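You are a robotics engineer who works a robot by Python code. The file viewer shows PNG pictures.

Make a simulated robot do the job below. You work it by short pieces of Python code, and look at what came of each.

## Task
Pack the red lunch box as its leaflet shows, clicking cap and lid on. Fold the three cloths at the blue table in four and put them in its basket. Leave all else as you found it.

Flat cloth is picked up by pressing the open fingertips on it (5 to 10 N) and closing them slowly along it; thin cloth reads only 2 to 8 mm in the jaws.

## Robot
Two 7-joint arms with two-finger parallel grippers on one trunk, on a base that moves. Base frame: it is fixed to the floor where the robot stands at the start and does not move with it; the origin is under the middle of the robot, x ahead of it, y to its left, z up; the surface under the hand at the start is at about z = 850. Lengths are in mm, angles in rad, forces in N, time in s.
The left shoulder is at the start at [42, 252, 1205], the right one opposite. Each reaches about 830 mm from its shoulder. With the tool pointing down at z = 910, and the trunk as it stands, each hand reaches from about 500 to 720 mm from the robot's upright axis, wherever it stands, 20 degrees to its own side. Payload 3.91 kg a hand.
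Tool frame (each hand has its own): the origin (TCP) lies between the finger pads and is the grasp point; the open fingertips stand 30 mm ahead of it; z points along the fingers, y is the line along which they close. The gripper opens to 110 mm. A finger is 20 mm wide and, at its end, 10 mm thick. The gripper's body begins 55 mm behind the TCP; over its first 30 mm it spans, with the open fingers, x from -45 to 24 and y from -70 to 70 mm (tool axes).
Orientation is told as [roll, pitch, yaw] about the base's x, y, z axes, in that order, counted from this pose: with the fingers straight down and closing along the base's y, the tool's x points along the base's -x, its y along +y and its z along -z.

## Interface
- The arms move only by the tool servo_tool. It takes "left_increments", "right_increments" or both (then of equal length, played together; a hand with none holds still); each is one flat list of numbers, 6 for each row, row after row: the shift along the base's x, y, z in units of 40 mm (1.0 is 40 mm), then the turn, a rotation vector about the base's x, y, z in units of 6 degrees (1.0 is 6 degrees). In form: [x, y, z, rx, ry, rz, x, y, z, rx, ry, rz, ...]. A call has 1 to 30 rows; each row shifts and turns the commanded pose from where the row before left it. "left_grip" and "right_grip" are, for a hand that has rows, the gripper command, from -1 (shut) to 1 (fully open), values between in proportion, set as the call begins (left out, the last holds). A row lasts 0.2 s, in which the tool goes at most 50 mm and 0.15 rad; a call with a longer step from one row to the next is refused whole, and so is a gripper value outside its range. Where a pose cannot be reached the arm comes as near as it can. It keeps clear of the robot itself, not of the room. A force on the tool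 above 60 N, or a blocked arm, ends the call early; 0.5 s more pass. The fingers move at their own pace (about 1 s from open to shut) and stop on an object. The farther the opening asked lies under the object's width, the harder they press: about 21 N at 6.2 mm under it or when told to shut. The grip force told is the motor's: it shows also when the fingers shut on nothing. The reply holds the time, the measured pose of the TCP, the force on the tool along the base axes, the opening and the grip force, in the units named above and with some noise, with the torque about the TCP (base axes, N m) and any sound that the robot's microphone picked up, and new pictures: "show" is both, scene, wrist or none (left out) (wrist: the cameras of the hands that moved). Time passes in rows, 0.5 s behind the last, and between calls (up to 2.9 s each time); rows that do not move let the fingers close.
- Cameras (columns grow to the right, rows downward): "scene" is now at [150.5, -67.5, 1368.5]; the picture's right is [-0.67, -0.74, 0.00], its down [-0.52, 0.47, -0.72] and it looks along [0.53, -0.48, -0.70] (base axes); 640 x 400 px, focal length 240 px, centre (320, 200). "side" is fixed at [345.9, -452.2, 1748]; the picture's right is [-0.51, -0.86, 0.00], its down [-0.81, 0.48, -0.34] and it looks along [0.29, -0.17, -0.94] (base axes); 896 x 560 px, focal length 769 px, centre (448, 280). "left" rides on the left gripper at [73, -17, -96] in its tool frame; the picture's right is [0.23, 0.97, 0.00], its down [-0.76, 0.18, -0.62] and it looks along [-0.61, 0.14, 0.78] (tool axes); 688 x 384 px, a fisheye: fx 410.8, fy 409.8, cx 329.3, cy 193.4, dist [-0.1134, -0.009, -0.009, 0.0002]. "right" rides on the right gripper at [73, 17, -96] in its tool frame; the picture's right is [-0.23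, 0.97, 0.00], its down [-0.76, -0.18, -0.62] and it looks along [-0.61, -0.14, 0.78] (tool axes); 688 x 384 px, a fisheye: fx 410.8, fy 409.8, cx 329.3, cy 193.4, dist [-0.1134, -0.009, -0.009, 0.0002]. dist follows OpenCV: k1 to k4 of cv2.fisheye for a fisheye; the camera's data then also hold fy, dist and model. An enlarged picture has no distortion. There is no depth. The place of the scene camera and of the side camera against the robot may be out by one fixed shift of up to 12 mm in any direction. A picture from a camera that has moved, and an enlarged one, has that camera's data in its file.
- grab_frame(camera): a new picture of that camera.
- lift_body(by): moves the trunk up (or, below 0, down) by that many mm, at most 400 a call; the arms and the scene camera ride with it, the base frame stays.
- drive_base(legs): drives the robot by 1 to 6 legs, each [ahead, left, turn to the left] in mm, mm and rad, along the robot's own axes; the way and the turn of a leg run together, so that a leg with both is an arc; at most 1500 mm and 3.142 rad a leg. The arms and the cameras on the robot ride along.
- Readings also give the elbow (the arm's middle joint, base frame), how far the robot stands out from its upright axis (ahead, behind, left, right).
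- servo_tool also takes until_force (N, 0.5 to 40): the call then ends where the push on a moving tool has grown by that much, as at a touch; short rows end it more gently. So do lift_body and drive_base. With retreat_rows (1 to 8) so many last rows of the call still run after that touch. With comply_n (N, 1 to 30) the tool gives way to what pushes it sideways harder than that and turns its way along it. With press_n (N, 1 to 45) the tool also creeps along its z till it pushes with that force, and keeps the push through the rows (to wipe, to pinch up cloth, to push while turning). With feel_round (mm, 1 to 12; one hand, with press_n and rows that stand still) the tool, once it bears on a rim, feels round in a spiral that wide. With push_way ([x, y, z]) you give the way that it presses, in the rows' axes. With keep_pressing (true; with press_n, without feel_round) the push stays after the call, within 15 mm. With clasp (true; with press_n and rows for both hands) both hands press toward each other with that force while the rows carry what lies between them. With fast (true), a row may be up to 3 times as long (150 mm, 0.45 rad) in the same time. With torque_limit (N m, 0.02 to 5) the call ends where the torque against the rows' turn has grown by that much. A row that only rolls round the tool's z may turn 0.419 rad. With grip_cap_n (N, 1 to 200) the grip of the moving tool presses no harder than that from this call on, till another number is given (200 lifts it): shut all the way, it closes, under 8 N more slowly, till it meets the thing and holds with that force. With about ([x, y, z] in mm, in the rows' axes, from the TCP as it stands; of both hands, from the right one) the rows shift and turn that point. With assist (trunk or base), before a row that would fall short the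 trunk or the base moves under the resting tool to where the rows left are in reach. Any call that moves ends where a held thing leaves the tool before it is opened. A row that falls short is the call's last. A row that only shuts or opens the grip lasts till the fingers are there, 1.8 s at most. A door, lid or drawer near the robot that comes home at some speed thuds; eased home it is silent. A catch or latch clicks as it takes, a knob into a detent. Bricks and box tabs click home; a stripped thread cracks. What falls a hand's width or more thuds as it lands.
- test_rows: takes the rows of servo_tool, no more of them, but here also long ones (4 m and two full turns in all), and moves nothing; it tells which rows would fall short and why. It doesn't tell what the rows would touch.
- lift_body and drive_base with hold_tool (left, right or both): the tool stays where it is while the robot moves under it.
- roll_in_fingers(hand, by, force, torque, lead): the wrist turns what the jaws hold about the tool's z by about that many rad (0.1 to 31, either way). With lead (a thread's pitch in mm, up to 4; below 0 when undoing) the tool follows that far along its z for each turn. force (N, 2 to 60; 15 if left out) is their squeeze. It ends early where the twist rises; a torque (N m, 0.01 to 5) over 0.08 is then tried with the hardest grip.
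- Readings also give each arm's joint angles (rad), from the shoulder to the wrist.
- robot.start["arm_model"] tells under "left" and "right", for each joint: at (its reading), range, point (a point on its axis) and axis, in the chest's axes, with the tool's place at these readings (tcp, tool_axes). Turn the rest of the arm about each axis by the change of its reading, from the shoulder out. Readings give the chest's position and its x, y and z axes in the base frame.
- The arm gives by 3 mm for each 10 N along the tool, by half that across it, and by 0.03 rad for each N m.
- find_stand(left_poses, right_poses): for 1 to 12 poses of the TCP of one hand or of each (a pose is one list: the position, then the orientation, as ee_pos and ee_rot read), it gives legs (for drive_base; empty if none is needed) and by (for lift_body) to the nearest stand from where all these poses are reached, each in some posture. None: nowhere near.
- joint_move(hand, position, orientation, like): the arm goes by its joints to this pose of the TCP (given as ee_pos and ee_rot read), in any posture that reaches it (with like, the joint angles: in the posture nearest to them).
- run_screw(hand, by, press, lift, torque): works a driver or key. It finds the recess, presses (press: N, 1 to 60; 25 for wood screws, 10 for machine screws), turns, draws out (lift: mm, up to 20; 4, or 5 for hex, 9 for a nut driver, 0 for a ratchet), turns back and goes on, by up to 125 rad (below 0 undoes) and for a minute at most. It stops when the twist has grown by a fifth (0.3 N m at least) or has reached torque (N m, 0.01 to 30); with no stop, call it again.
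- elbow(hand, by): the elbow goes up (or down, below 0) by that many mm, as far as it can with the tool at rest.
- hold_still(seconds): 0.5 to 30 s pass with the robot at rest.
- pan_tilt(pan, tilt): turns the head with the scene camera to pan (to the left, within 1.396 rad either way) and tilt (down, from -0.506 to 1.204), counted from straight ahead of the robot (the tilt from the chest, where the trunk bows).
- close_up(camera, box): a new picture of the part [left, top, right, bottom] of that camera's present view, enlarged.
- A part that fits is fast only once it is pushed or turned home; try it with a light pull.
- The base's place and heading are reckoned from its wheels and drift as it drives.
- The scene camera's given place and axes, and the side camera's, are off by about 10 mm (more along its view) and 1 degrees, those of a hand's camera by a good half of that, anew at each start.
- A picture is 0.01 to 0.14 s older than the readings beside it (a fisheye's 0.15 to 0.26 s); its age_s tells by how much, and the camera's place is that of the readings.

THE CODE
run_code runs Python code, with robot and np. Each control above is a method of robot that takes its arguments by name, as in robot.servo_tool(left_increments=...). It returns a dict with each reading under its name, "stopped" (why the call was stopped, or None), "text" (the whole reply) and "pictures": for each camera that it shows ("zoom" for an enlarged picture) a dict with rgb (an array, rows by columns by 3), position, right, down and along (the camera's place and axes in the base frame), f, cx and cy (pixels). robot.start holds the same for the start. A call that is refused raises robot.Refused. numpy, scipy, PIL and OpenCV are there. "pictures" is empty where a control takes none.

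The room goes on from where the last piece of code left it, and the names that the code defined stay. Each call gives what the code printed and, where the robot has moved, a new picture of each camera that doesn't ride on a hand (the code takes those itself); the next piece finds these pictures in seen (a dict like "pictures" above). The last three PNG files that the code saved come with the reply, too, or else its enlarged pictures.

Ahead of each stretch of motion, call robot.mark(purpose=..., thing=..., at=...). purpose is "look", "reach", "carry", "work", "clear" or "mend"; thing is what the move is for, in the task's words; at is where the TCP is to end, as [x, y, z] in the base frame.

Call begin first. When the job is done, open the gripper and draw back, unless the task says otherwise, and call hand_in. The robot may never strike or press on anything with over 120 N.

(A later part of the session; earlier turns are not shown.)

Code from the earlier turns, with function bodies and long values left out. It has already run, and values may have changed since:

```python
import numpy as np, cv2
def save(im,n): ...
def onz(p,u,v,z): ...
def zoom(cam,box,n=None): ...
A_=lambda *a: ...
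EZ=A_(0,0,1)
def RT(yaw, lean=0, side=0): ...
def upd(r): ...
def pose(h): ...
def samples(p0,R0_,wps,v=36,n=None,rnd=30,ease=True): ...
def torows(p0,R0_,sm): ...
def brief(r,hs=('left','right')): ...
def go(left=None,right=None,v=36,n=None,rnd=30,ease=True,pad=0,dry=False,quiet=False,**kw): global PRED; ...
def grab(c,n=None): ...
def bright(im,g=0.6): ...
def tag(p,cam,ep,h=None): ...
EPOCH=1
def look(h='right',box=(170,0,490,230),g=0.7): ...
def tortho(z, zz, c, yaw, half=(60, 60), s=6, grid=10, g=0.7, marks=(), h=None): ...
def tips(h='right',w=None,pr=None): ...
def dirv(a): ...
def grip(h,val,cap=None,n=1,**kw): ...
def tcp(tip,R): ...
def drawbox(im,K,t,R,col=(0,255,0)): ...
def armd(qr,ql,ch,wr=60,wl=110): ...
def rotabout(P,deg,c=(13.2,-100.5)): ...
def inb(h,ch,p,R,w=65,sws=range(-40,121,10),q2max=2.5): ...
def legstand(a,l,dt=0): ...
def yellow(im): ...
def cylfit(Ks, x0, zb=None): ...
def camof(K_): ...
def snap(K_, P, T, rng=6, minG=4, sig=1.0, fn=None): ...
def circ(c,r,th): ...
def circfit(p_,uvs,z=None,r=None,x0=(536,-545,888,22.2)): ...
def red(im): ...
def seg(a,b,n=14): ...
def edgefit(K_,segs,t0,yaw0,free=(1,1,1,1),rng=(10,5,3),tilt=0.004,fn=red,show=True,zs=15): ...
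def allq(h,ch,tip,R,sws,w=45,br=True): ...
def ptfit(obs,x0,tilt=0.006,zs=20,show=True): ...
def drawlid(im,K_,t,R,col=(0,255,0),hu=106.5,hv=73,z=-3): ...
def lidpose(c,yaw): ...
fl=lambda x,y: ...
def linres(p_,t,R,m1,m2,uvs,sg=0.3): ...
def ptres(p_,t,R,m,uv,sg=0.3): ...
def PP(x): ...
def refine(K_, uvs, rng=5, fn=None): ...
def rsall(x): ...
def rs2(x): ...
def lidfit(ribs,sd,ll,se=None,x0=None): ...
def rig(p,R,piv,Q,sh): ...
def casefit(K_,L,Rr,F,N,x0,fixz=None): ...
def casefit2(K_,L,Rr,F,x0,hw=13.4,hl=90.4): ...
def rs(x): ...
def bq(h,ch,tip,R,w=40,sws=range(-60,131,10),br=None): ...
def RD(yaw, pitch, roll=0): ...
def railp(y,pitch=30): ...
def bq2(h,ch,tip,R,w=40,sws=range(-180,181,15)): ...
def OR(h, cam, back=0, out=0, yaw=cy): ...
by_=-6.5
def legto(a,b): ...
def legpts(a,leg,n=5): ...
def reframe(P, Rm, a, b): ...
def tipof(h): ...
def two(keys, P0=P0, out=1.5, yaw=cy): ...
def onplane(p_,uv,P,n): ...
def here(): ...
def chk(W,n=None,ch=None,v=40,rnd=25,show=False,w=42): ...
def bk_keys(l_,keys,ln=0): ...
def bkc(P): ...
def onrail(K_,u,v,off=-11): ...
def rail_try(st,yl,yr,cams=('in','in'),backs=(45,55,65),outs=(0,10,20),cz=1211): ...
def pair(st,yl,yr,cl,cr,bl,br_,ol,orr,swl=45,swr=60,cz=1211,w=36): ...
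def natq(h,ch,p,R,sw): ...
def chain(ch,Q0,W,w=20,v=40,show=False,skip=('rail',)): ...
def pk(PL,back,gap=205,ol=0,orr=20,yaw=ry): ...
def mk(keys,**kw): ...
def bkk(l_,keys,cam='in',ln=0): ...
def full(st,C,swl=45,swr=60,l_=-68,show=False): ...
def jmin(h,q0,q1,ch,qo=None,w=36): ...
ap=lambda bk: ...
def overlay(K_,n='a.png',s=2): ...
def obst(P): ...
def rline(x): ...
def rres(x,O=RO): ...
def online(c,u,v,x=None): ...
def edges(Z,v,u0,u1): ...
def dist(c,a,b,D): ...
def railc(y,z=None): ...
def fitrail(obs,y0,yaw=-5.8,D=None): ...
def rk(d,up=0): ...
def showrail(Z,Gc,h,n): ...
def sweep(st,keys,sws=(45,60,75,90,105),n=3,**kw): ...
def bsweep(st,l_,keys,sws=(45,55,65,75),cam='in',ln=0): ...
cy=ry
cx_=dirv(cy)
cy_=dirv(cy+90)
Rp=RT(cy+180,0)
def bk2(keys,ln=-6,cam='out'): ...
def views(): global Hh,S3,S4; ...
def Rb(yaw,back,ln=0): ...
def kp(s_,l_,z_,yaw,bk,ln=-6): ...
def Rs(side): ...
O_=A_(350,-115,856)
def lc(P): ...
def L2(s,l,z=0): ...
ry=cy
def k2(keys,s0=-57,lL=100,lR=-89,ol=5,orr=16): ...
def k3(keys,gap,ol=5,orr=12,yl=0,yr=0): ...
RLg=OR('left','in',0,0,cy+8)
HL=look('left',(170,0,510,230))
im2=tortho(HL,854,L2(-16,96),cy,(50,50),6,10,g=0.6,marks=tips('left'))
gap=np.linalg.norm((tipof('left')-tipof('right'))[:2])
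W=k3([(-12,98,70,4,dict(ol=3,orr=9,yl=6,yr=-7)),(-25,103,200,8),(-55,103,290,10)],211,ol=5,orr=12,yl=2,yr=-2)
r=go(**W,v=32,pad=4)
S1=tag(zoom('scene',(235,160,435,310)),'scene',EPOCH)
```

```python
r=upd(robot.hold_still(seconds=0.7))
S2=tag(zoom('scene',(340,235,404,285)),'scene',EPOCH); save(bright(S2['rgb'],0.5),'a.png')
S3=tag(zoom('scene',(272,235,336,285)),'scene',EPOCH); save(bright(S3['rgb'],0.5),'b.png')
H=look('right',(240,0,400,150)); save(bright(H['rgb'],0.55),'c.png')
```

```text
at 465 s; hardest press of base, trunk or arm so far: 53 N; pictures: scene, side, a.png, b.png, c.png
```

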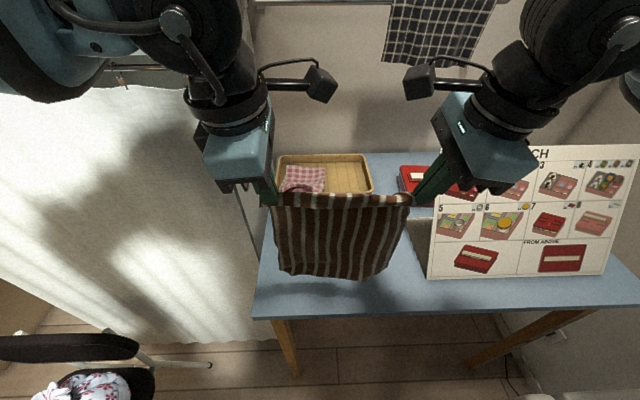

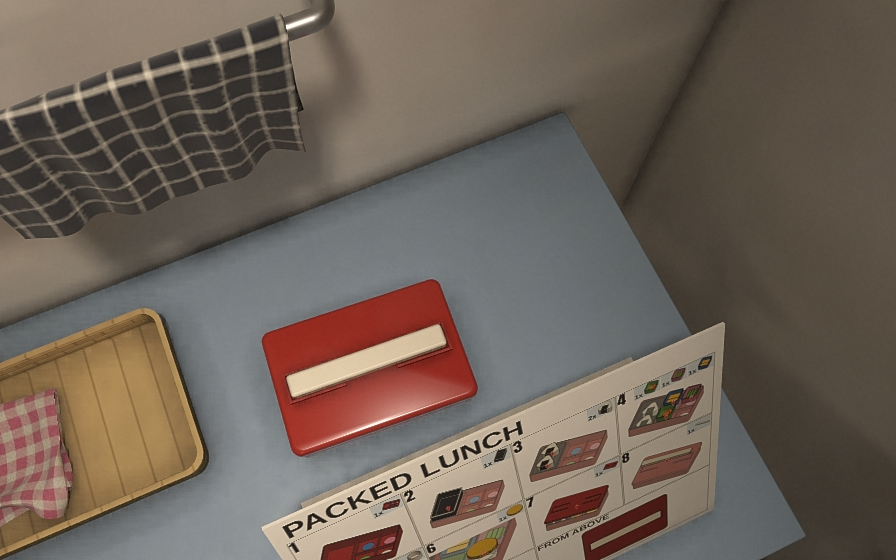

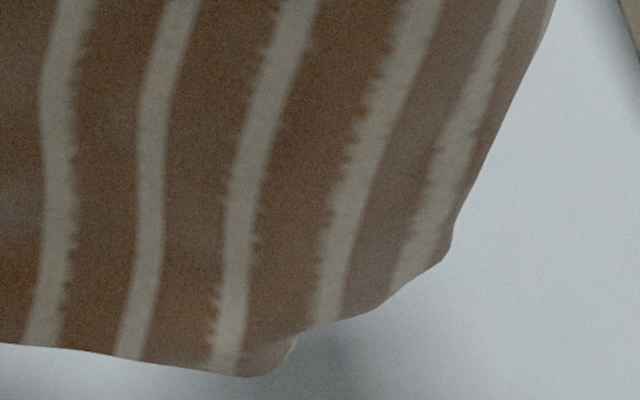

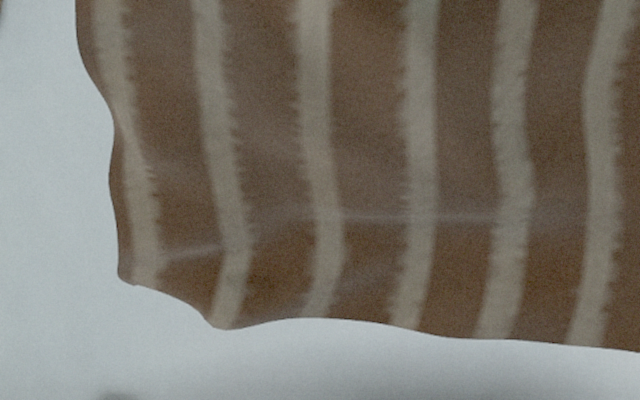

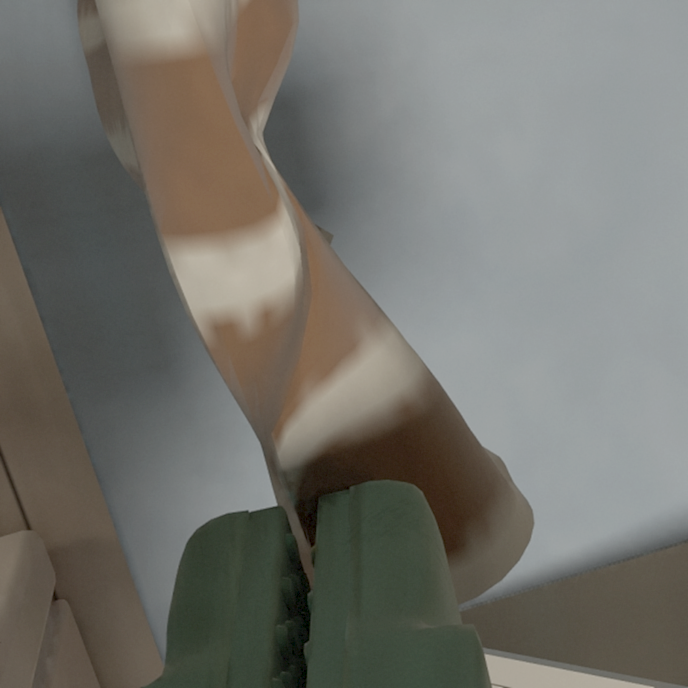

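```python
W=k3([(-105,103,275,2),(-122,103,230,0),(-122,103,160,0),(-95,103,140,4),(-20,101,120,14),(80,98,110,26)],211,ol=5,orr=12,yl=2,yr=-2); Q=chk(W,w=3,v=28,rnd=15)
print(lc(onz(camof(S1),300,385,853)))
Ks=tag(grab('scene'),'scene',EPOCH); print([lc(onz(camof(Ks),u,v,854)) for u,v in[(260,315),(330,313),(400,311)]])
a={h+'_increments':torows(*pose(h),samples(*pose(h),W[h],28,20,15)) for h in W}; print(robot.test_rows(**a)['text'])
```

```text
left n 15 err 0 min {'cab': 40, 'self': 77} jm 0.31 end [ 2.22  0.34 -2.12  1.82 -1.86  0.97  0.06] sw 60
right n 15 err 0 min {'leaf': 30} jm 0.18 end [ 2.02  0.74 -1.89  1.93 -1.96  0.98 -0.25] sw 77
  arms 37
[-87.  21.  -3.]
[array([-108.,  168.,   -2.]), array([-106.,   17.,   -2.]), array([-105., -137.,   -2.])]
every row is in reach
at 465 s; hardest press of base, trunk or arm so far: 53 N; pictures: scene, side
```

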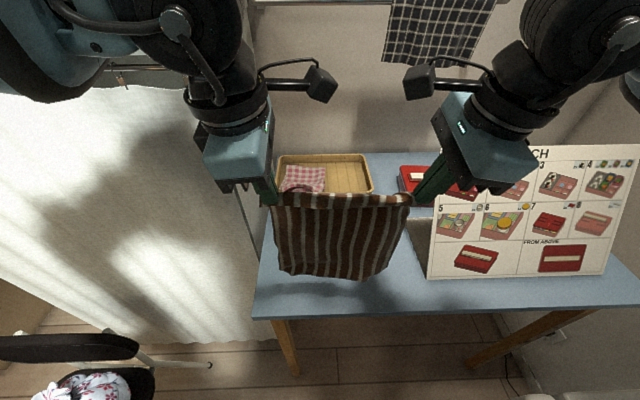

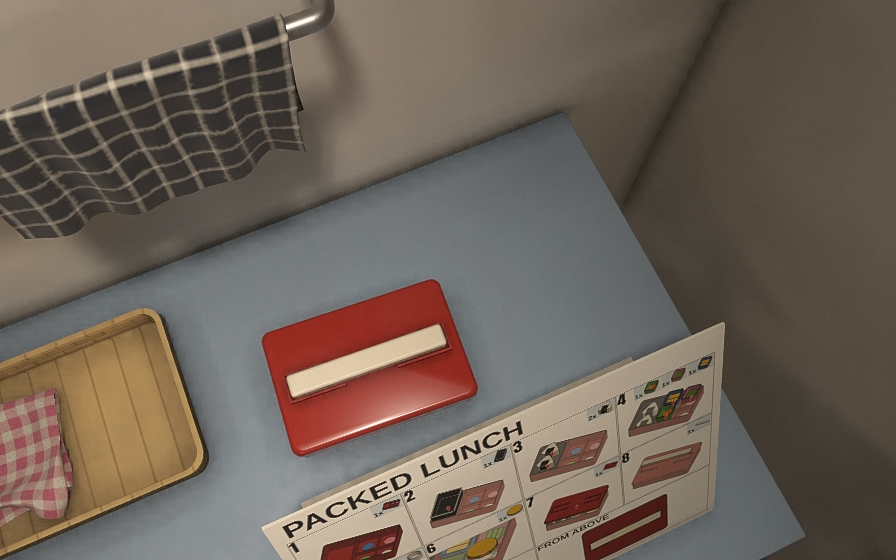

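```python
W=k3([(-120,103,280,0),(-138,103,245,-3),(-138,103,150,-3),(-100,103,135,3),(-20,101,118,14),(82,98,108,26)],211,ol=5,orr=12,yl=2,yr=-2); Q=chk(W,w=3,v=26,rnd=15)
r=go(**W,v=26,rnd=15,pad=1)
S1=tag(zoom('scene',(245,200,425,325)),'scene',EPOCH); save(bright(S1['rgb'],0.6),'a.png')
im=tortho(S1,856,O_,cy,(130,170),3,20,g=0.6); save(im,'b.png')
save(bright(grab('right')['rgb'],0.6),'c.png')
```

```text
left n 18 err 0 min {'cab': 40, 'self': 76} jm 0.29 end [ 2.22  0.33 -2.13  1.81 -1.86  0.96  0.06] sw 60
right n 18 err 0 min {'leaf': 29} jm 0.16 end [ 2.02  0.73 -1.89  1.92 -1.96  0.98 -0.25] sw 77
  arms 37
t 469.3 stopped: None
  left [429.9, -23.4, 990.4] [-26.3   4.2  83.5] w 2.3 gf 8.1 F [-0.1, -0.3, 0.0] T [0.01, 0.0, 0.0] sw 59 [ 2.25  0.33 -2.14  1.82 -1.86  0.96  0.07] {'cab': 41, 'self': 76}
  right [405.3, -240.7, 990.0] [ 26.6  11.  -93.3] w 2.1 gf 11.4 F [-0.1, 0.8, 0.7] T [-0.09, 0.05, -0.05] sw 77 [ 2.04  0.74 -1.9   1.93 -1.96  0.98 -0.24] {'leaf': 28}
  * left joints allow a turn about the tool's z of : [3.142, -3.84]
  * right joints allow a turn about the tool's z of : [4.189, -2.967]
  * hardest press of base, trunk or arm so far : 53 N
  * stops so far : 2
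at 469 s; hardest press of base, trunk or arm so far: 53 N; pictures: scene, side, a.png, b.png, c.png
```

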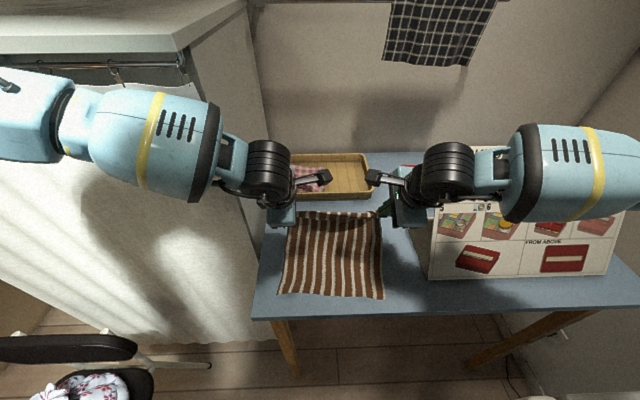

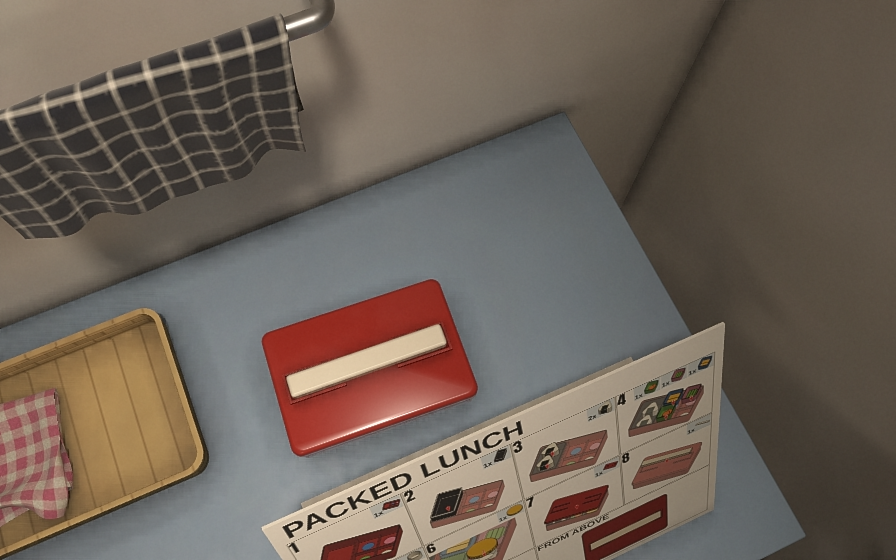

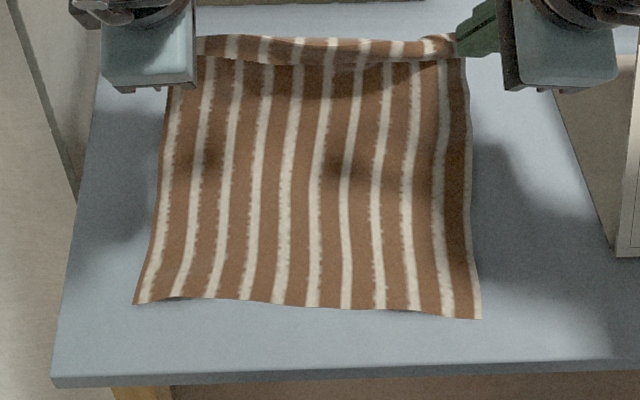

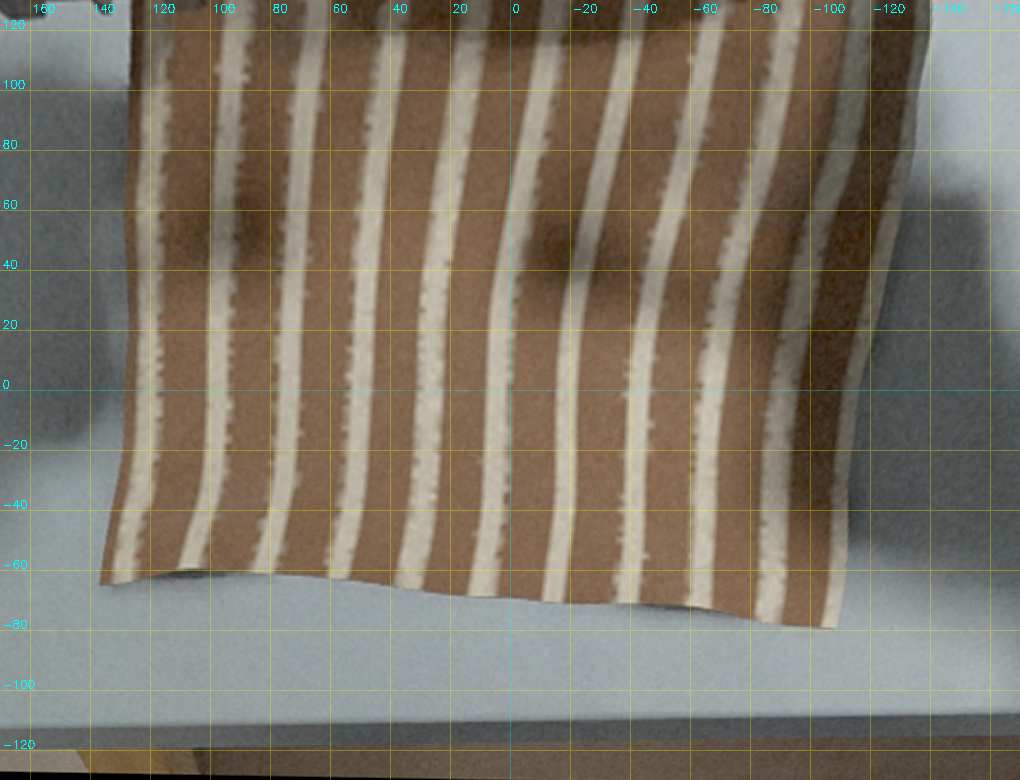

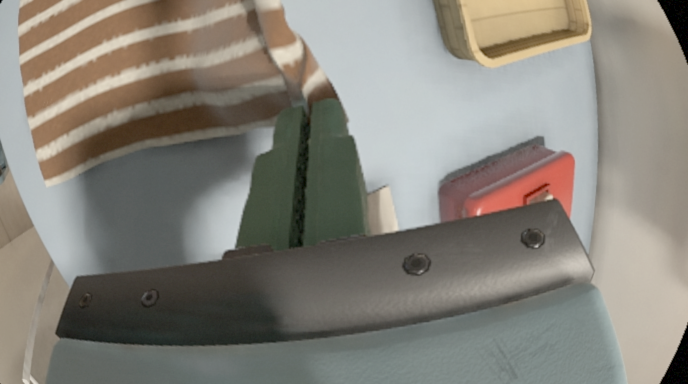

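```python
def k4(keys,ol=5,orr=12,yl=0,yr=-4):
    W={'left':[],'right':[]}
    for a,b,bk in keys:
        Rl=OR('left','in',bk,ol,cy+yl); Rr=OR('right','in',bk,orr,cy+yr)
        W['left'].append((tcp(L2(*a),Rl),Rl)); W['right'].append((tcp(L2(*b),Rr),Rr))
    return W
W=k4([((42,105,80),(30,-105,85),22),((-25,115,32),(-48,-95,36),20),((-35,116,18),(-61,-94,20),20),((-29,116,6),(-55,-94,9),20)]); Q=chk(W,w=3,v=20,rnd=8)
robot.mark(purpose='work',thing='brown cloth',at=[float(x) for x in W['right'][-1][0].round()])
r=go(**W,v=20,rnd=8,pad=1)
S1=tag(zoom('scene',(245,200,425,325)),'scene',EPOCH); save(bright(S1['rgb'],0.6),'a.png')
KR=look('right',(100,0,560,280)); save(bright(KR['rgb'],0.6),'b.png')
KL=look('left',(120,0,560,280)); save(bright(KL['rgb'],0.6),'c.png')
```

```text
left n 11 err 0 min {'cab': 39, 'self': 77, 'table': 71} jm 0.33 end [ 2.09  0.37 -2.24  2.08 -2.15  0.97  0.37] sw 61
right n 11 err 0 min {'leaf': 32, 'table': 74} jm 0.23 end [ 1.84  0.75 -2.    2.25 -2.32  1.08  0.19] sw 78
  arms 37
t 472.3 stopped: None
  left [323.7, 7.0, 889.5] [-20.3   4.9  81.8] w 2.3 gf 8.1 F [-0.1, -0.3, 0.1] T [0.02, -0.01, 0.0] sw 61 [ 2.09  0.37 -2.24  2.09 -2.16  0.97  0.38] {'table': 70}
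  right [273.4, -206.8, 892.2] [ 20.5  11.  -96. ] w 2.1 gf 11.1 F [0.0, 0.6, 0.4] T [-0.08, 0.02, -0.04] sw 78 [ 1.84  0.75 -2.    2.26 -2.32  1.08  0.18] {'table': 73}
  * left joints allow a turn about the tool's z of : [3.665, -3.665]
  * right joints allow a turn about the tool's z of : [3.84, -3.665]
  * hardest press of base, trunk or arm so far : 53 N
  * stops so far : 2
at 472 s; hardest press of base, trunk or arm so far: 53 N; pictures: scene, side, a.png, b.png, c.png
```

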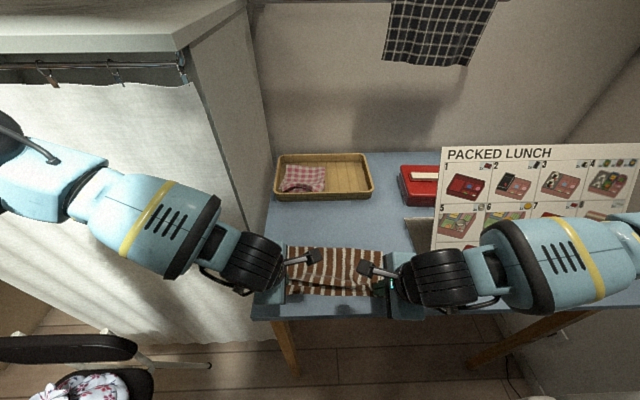

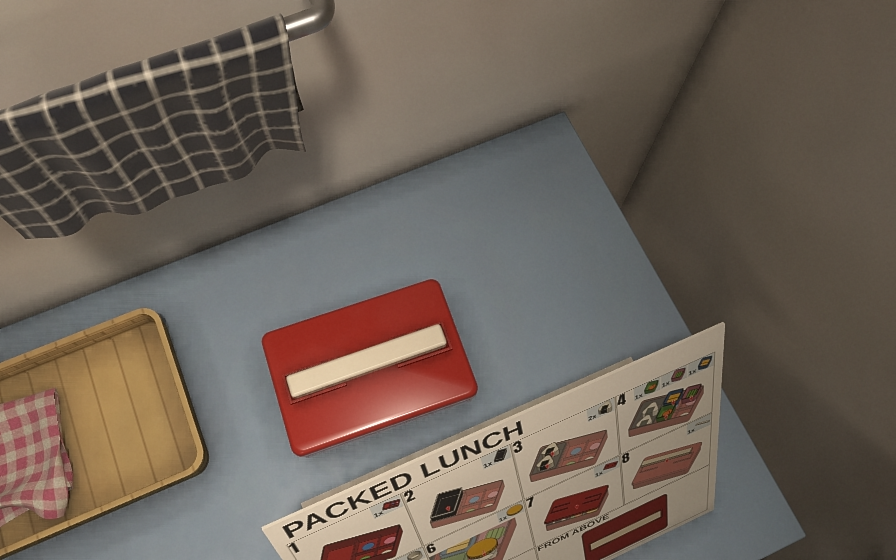

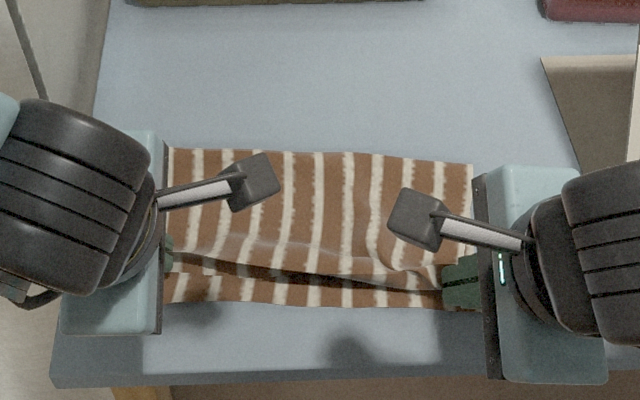

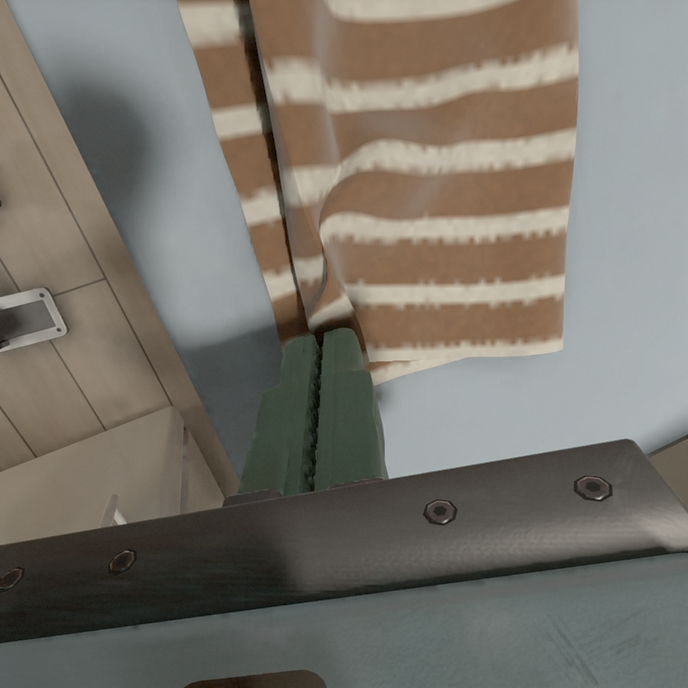

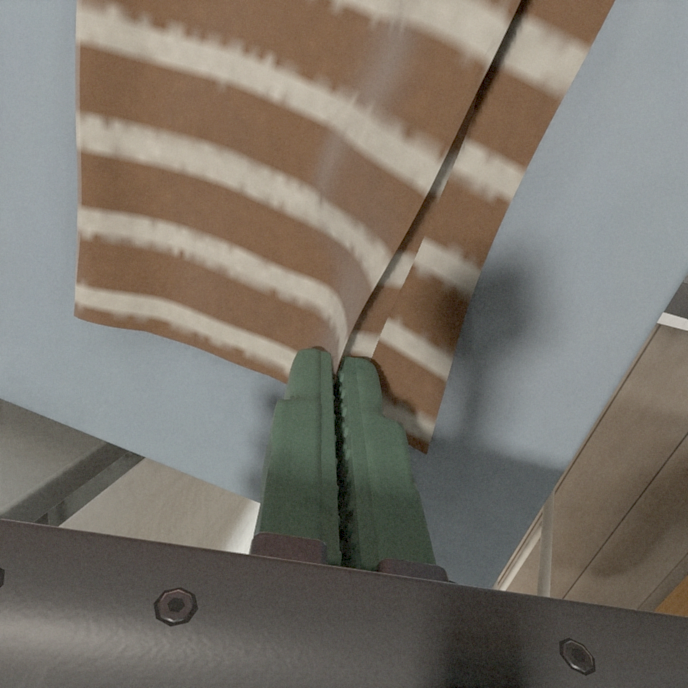

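```python
print(Rp, cy, by_, ry)
S3=tag(zoom('scene',(200,120,480,330)),'scene',EPOCH); save(bright(S3['rgb'],0.65),'a.png')
S4=tag(grab('side'),'side',EPOCH); save(bright(S4['rgb'],0.75),'b.png')
```

```text
[[ 0.99357186 -0.11320321  0.        ]
 [-0.11320321 -0.99357186  0.        ]
 [ 0.          0.         -1.        ]] -6.5 -6.5 -6.5
at 472 s; hardest press of base, trunk or arm so far: 53 N; pictures: a.png, b.png
```

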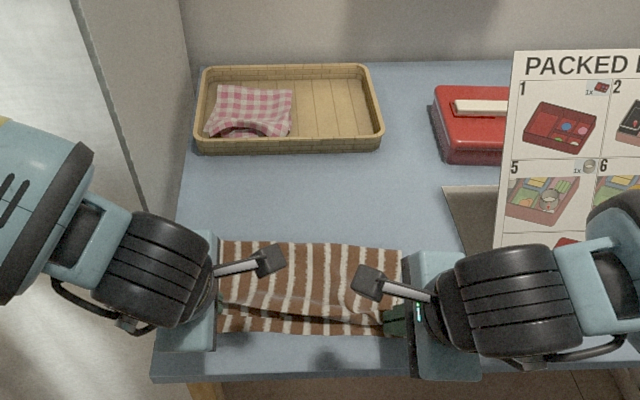

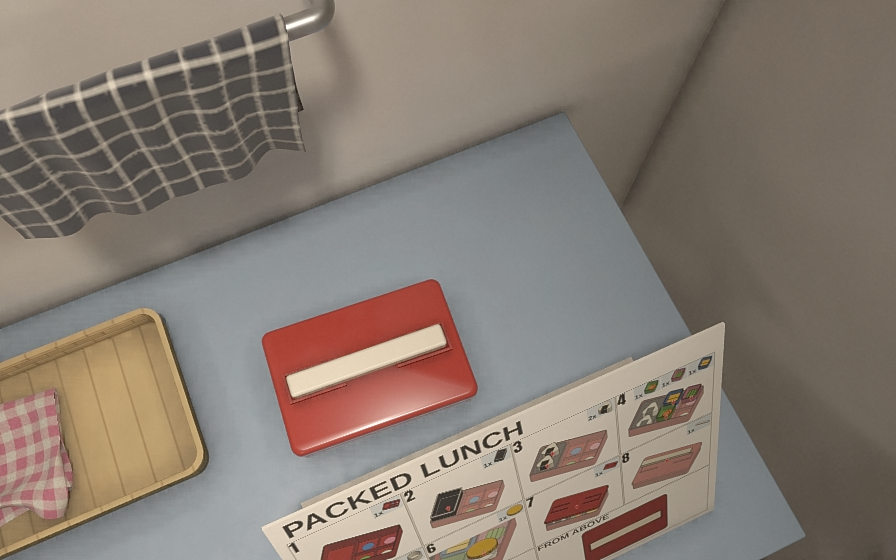

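```python
HL=tag(grab('left'),'left',EPOCH); HR=tag(grab('right'),'right',EPOCH)
save(cv2.resize(bright(HL['rgb'],0.7),None,fx=1.5,fy=1.5),'a.png'); save(cv2.resize(bright(HR['rgb'],0.7),None,fx=1.5,fy=1.5),'b.png')
S3=tag(zoom('scene',(280,210,400,290)),'scene',EPOCH); save(tortho(S3,853,L2(0,10),cy,(110,170),3,20,0.7),'c.png')
print(lc(tipof('left')),lc(tipof('right')))
```

```text
[-30. 116.   5.] [-55. -94.   9.]
at 472 s; hardest press of base, trunk or arm so far: 53 N; pictures: a.png, b.png, c.png
```

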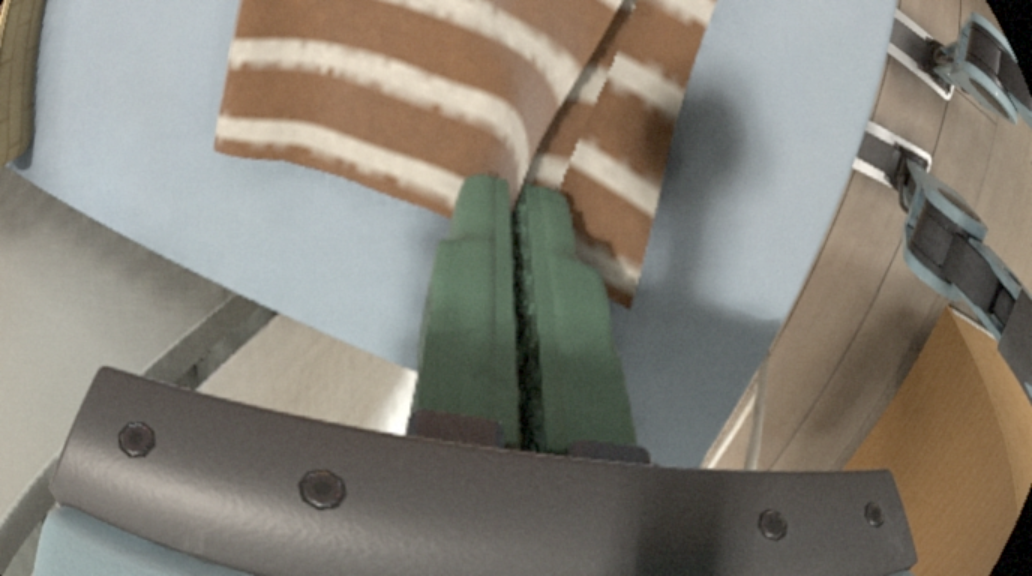

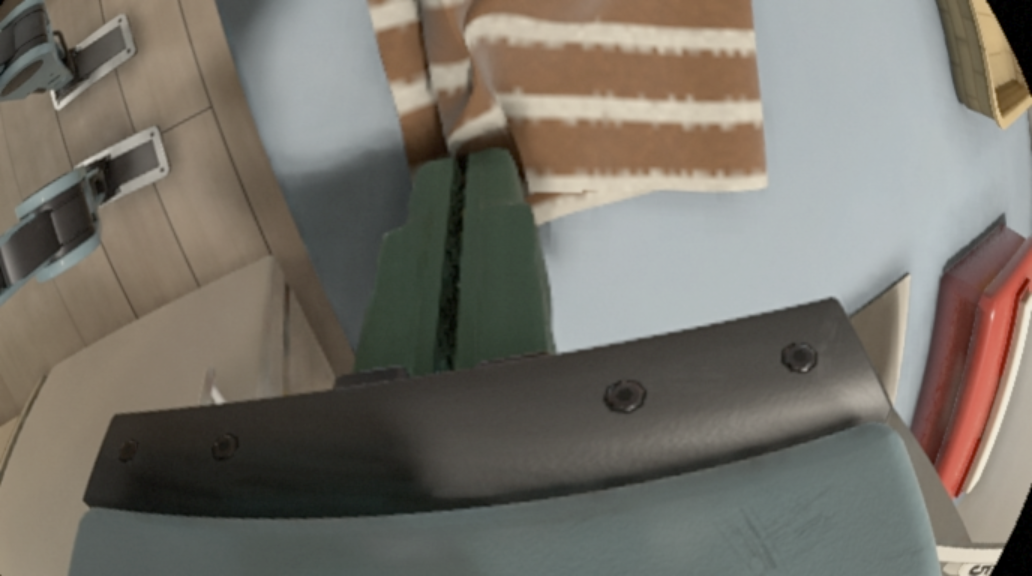

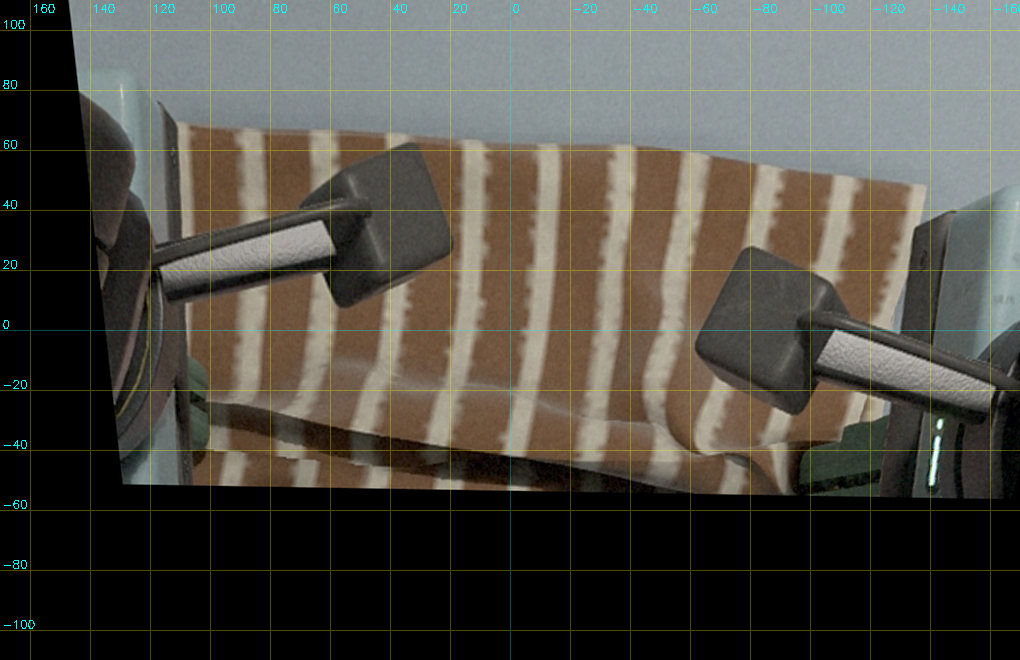

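```python
pl,Rl_=pose('left'); pr_,Rr_=pose('right')
robot.mark(purpose='work',thing='brown cloth',at=[float(x) for x in pl-8*cx_])
go(left=[(pl-8*cx_+2*cy_,Rl_)],right=[(pr_-5*cx_,Rr_)],n=2)
robot.mark(purpose='clear',thing='brown cloth',at=[float(x) for x in pl-14*cx_+45*EZ])
r=upd(robot.servo_tool(left_increments=[0.]*6,right_increments=[0.]*6,left_grip=18/55-1,right_grip=18/55-1,grip_cap_n=200)); brief(r)
pl,Rl_=pose('left'); pr_,Rr_=pose('right')
go(left=[(pl-45*Rl_[:,2]+8*cx_,Rl_)],right=[(pr_-45*Rr_[:,2]+8*cx_,Rr_)],v=25)
HL=tag(grab('left'),'left',EPOCH); HR=tag(grab('right'),'right',EPOCH)
save(cv2.resize(bright(HL['rgb'],0.7),None,fx=1.5,fy=1.5),'a.png'); save(cv2.resize(bright(HR['rgb'],0.7),None,fx=1.5,fy=1.5),'b.png')
S3=tag(zoom('scene',(260,200,430,306)),'scene',EPOCH); save(tortho(S3,853,L2(0,10),cy,(110,170),3,20,0.7),'c.png')
```

```text
t 473.1 stopped: None
  left [315.9, 9.9, 890.2] [-20.3   4.9  81.8] w 2.3 gf 8.3 F [0.0, -0.5, 0.2] T [0.02, -0.01, 0.0] sw 61 [ 2.08  0.38 -2.24  2.12 -2.18  0.99  0.4 ] {'table': 71}
  right [268.5, -206.0, 891.9] [ 20.6  11.1 -96. ] w 2.1 gf 11.4 F [0.2, 0.7, 0.5] T [-0.07, 0.05, -0.04] sw 78 [ 1.83  0.75 -2.    2.27 -2.34  1.09  0.2 ] {'table': 74}
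  * left joints allow a turn about the tool's z of : [3.665, -3.665]
  * right joints allow a turn about the tool's z of : [3.84, -3.665]
  * hardest press of base, trunk or arm so far : 53 N
  * stops so far : 2
t 473.6 stopped: None
  left [315.9, 9.9, 890.2] [-20.3   4.9  81.8] w 18.4 gf 0.1 F [-0.1, -0.1, 0.1] T [0.02, -0.01, 0.0] sw 61 [ 2.08  0.38 -2.24  2.12 -2.18  0.99  0.4 ] {'table': 71}
  right [268.6, -206.0, 892.6] [ 20.6  11.1 -96. ] w 17.9 gf 0.0 F [0.0, 0.5, 0.4] T [-0.08, 0.03, -0.04] sw 79 [ 1.84  0.75 -2.    2.27 -2.33  1.09  0.2 ] {'table': 75}
  * left_mean force : [-0.04, -0.22, 0.18]
  * right_mean force : [0.1, 0.56, 0.43]
  * left joints allow a turn about the tool's z of : [3.665, -3.665]
  * right joints allow a turn about the tool's z of : [3.84, -3.665]
  * hardest press of base, trunk or arm so far : 53 N
  * stops so far : 2
t 474.9 stopped: None
  left [308.8, 15.1, 932.0] [-20.3   4.8  81.8] w 18.4 gf 0.1 F [0.1, -0.4, 0.1] T [0.06, 0.02, 0.01] sw 61 [ 2.18  0.42 -2.2   2.2  -2.08  1.01  0.38] {}
  right [259.7, -213.2, 933.9] [ 20.5  11.1 -96. ] w 17.9 gf 0.2 F [-0.1, 0.7, 0.6] T [-0.1, 0.02, -0.05] sw 78 [ 1.94  0.8  -1.98  2.36 -2.23  1.12  0.18] {}
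  * left joints allow a turn about the tool's z of : [3.665, -3.491]
  * right joints allow a turn about the tool's z of : [3.84, -3.665]
  * hardest press of base, trunk or arm so far : 53 N
  * stops so far : 2
at 475 s; hardest press of base, trunk or arm so far: 53 N; pictures: scene, side, a.png, b.png, c.png
```

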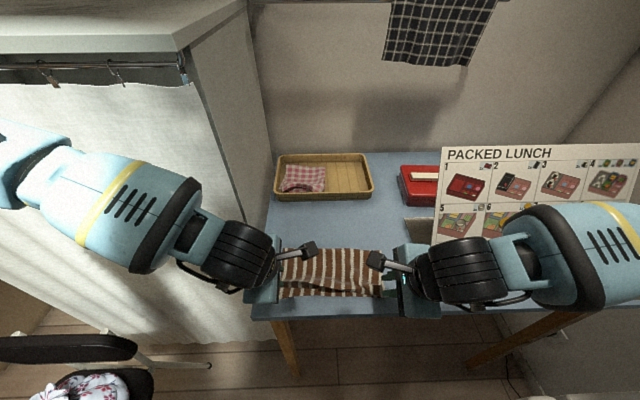

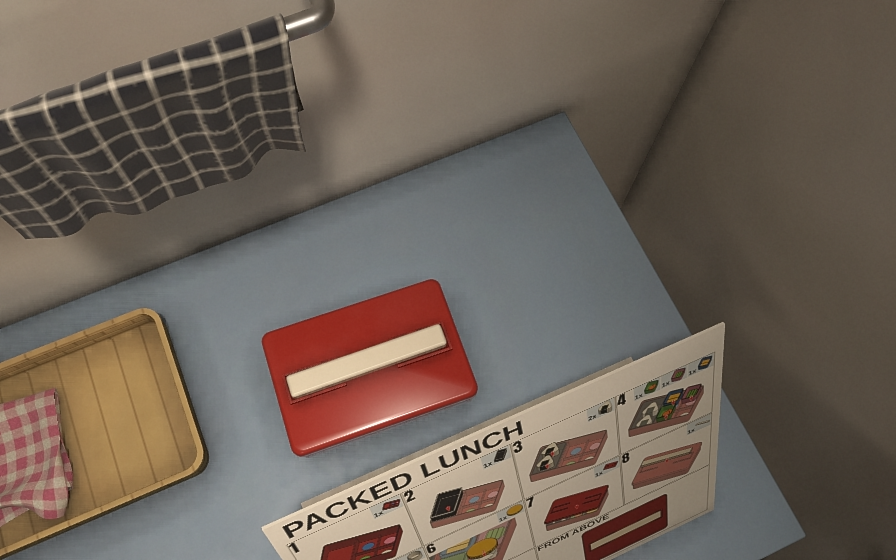

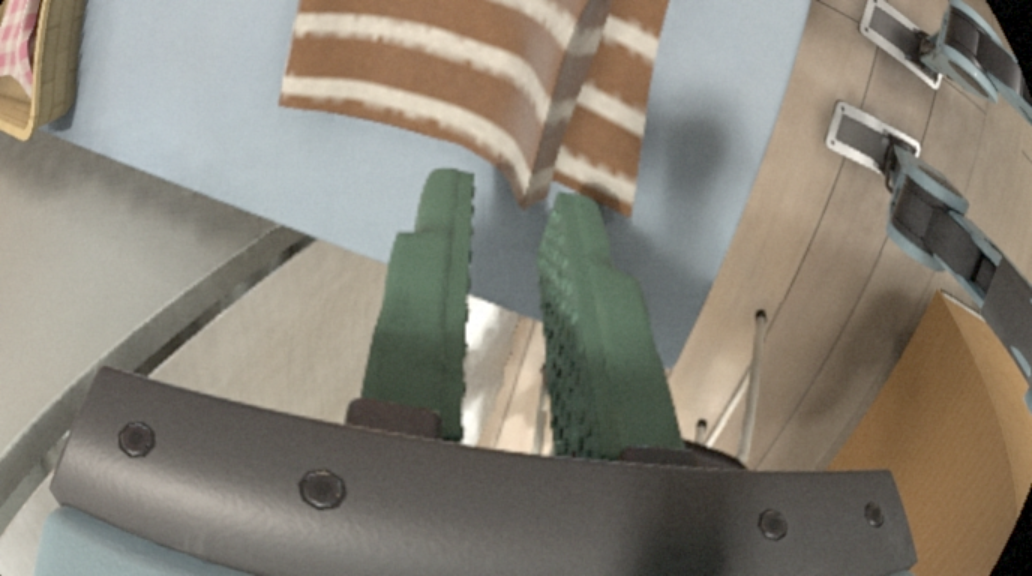

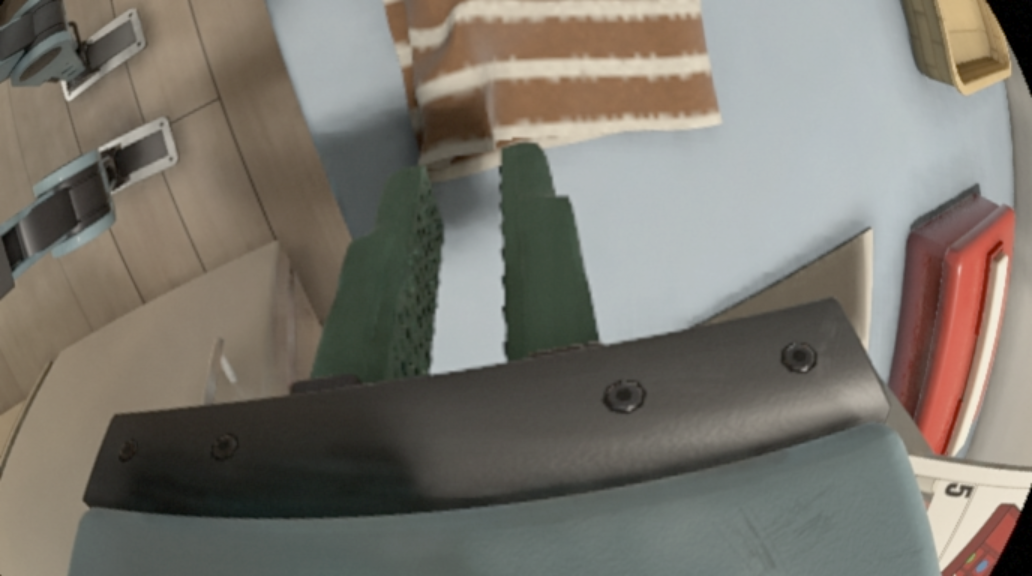

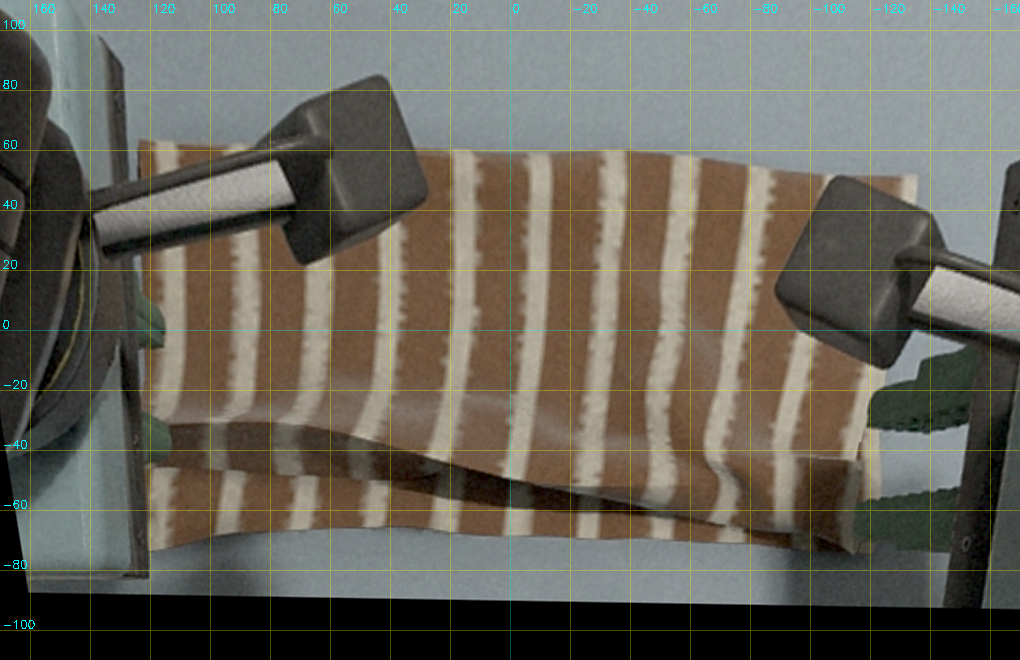

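```python
Rp=RT(180+cy-3.5)
Rpark=OR('left','in',5,0,cy)
W={'left':[(pose('left')[0]+A_(-15,50,35),Rpark),(tcp((255,150,1000),Rpark),Rpark)],
   'right':[(tcp(L2(-20,-45,70),RT(225)),RT(225)),(tcp(L2(0,4,45),Rp),Rp)]}
Q=chk(W,w=70)
go(**W,dry='min') if False else None
a={h+'_increments':torows(*pose(h),samples(*pose(h),W[h],36,16,30)) for h in W}
print(robot.test_rows(**a)['text'])
```

```text
left n 15 err 0 min {} jm 0.07 end [ 2.56  0.88 -2.24  2.44 -1.49  1.17 -0.13] sw 66
right n 15 err 0 min {'self': 72} jm 0.19 end [ 1.89  0.28 -1.8   1.64 -1.6   1.34  1.41] sw 81
  arms 43
every row is in reach
at 475 s; hardest press of base, trunk or arm so far: 53 N; pictures: scene, side
```

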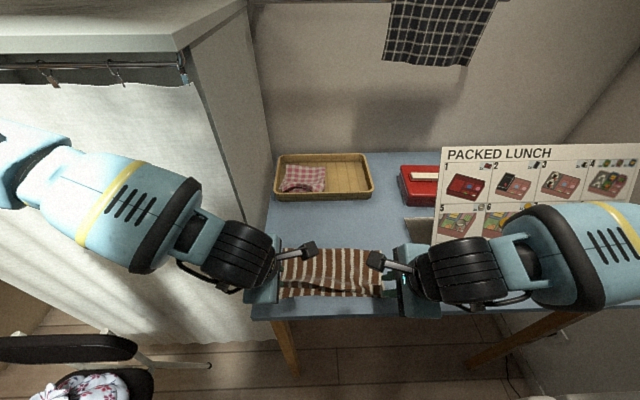

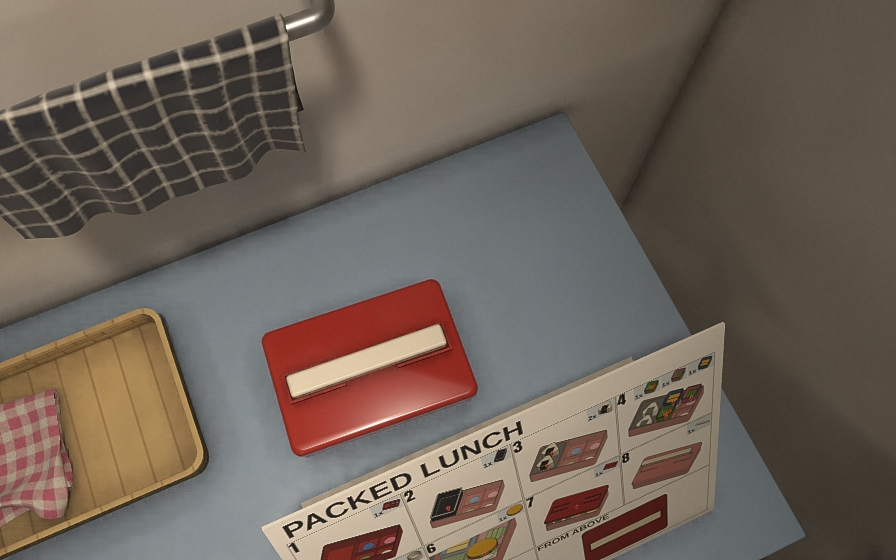

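```python
W['left'][-1]=(tcp((268,165,985),Rpark),Rpark)
Q=chk(W,w=70)
robot.mark(purpose='reach',thing='brown cloth',at=[float(x) for x in tcp(L2(0,4,0),Rp)])
r=go(**W,right_grip=70/55-1)
HR=tag(grab('right'),'right',EPOCH)
save(cv2.resize(bright(HR['rgb'],0.7),None,fx=1.5,fy=1.5),'a.png')
save(tortho(HR,857,L2(0,0),cy,(110,170),3,20,0.7,marks=tips('right')),'b.png')
S3=tag(zoom('scene',(260,200,430,306)),'scene',EPOCH); save(tortho(S3,855,L2(0,0),cy,(110,170),3,20,0.7,marks=tips('right')),'c.png')
```

```text
left n 15 err 0 min {} jm 0.10 end [ 2.54  0.92 -2.29  2.41 -1.54  1.16 -0.19] sw 66
right n 15 err 0 min {'self': 72} jm 0.19 end [ 1.89  0.28 -1.8   1.64 -1.6   1.34  1.41] sw 81
  arms 43
t 478.5 stopped: None
  left [266.0, 165.4, 1015.5] [-4.9 -0.1 83.4] w 18.4 gf 0.0 F [0.0, -0.2, 0.0] T [0.03, 0.0, 0.0] sw 72 [ 2.42  0.97 -2.15  2.41 -1.57  1.25 -0.2 ] {}
  right [350.7, -110.9, 930.4] [  0.   -0.2 169.9] w 69.7 gf 0.1 F [0.0, 0.0, 0.1] T [-0.01, -0.01, 0.0] sw 81 [ 1.89  0.28 -1.8   1.64 -1.59  1.34  1.41] {'self': 72}
  * left joints allow a turn about the tool's z of : [2.793, -3.142]
  * right joints allow a turn about the tool's z of : [1.571, -4.363]
  * hardest press of base, trunk or arm so far : 53 N
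  * stops so far : 2
at 478 s; hardest press of base, trunk or arm so far: 53 N; pictures: scene, side, a.png, b.png, c.png
```

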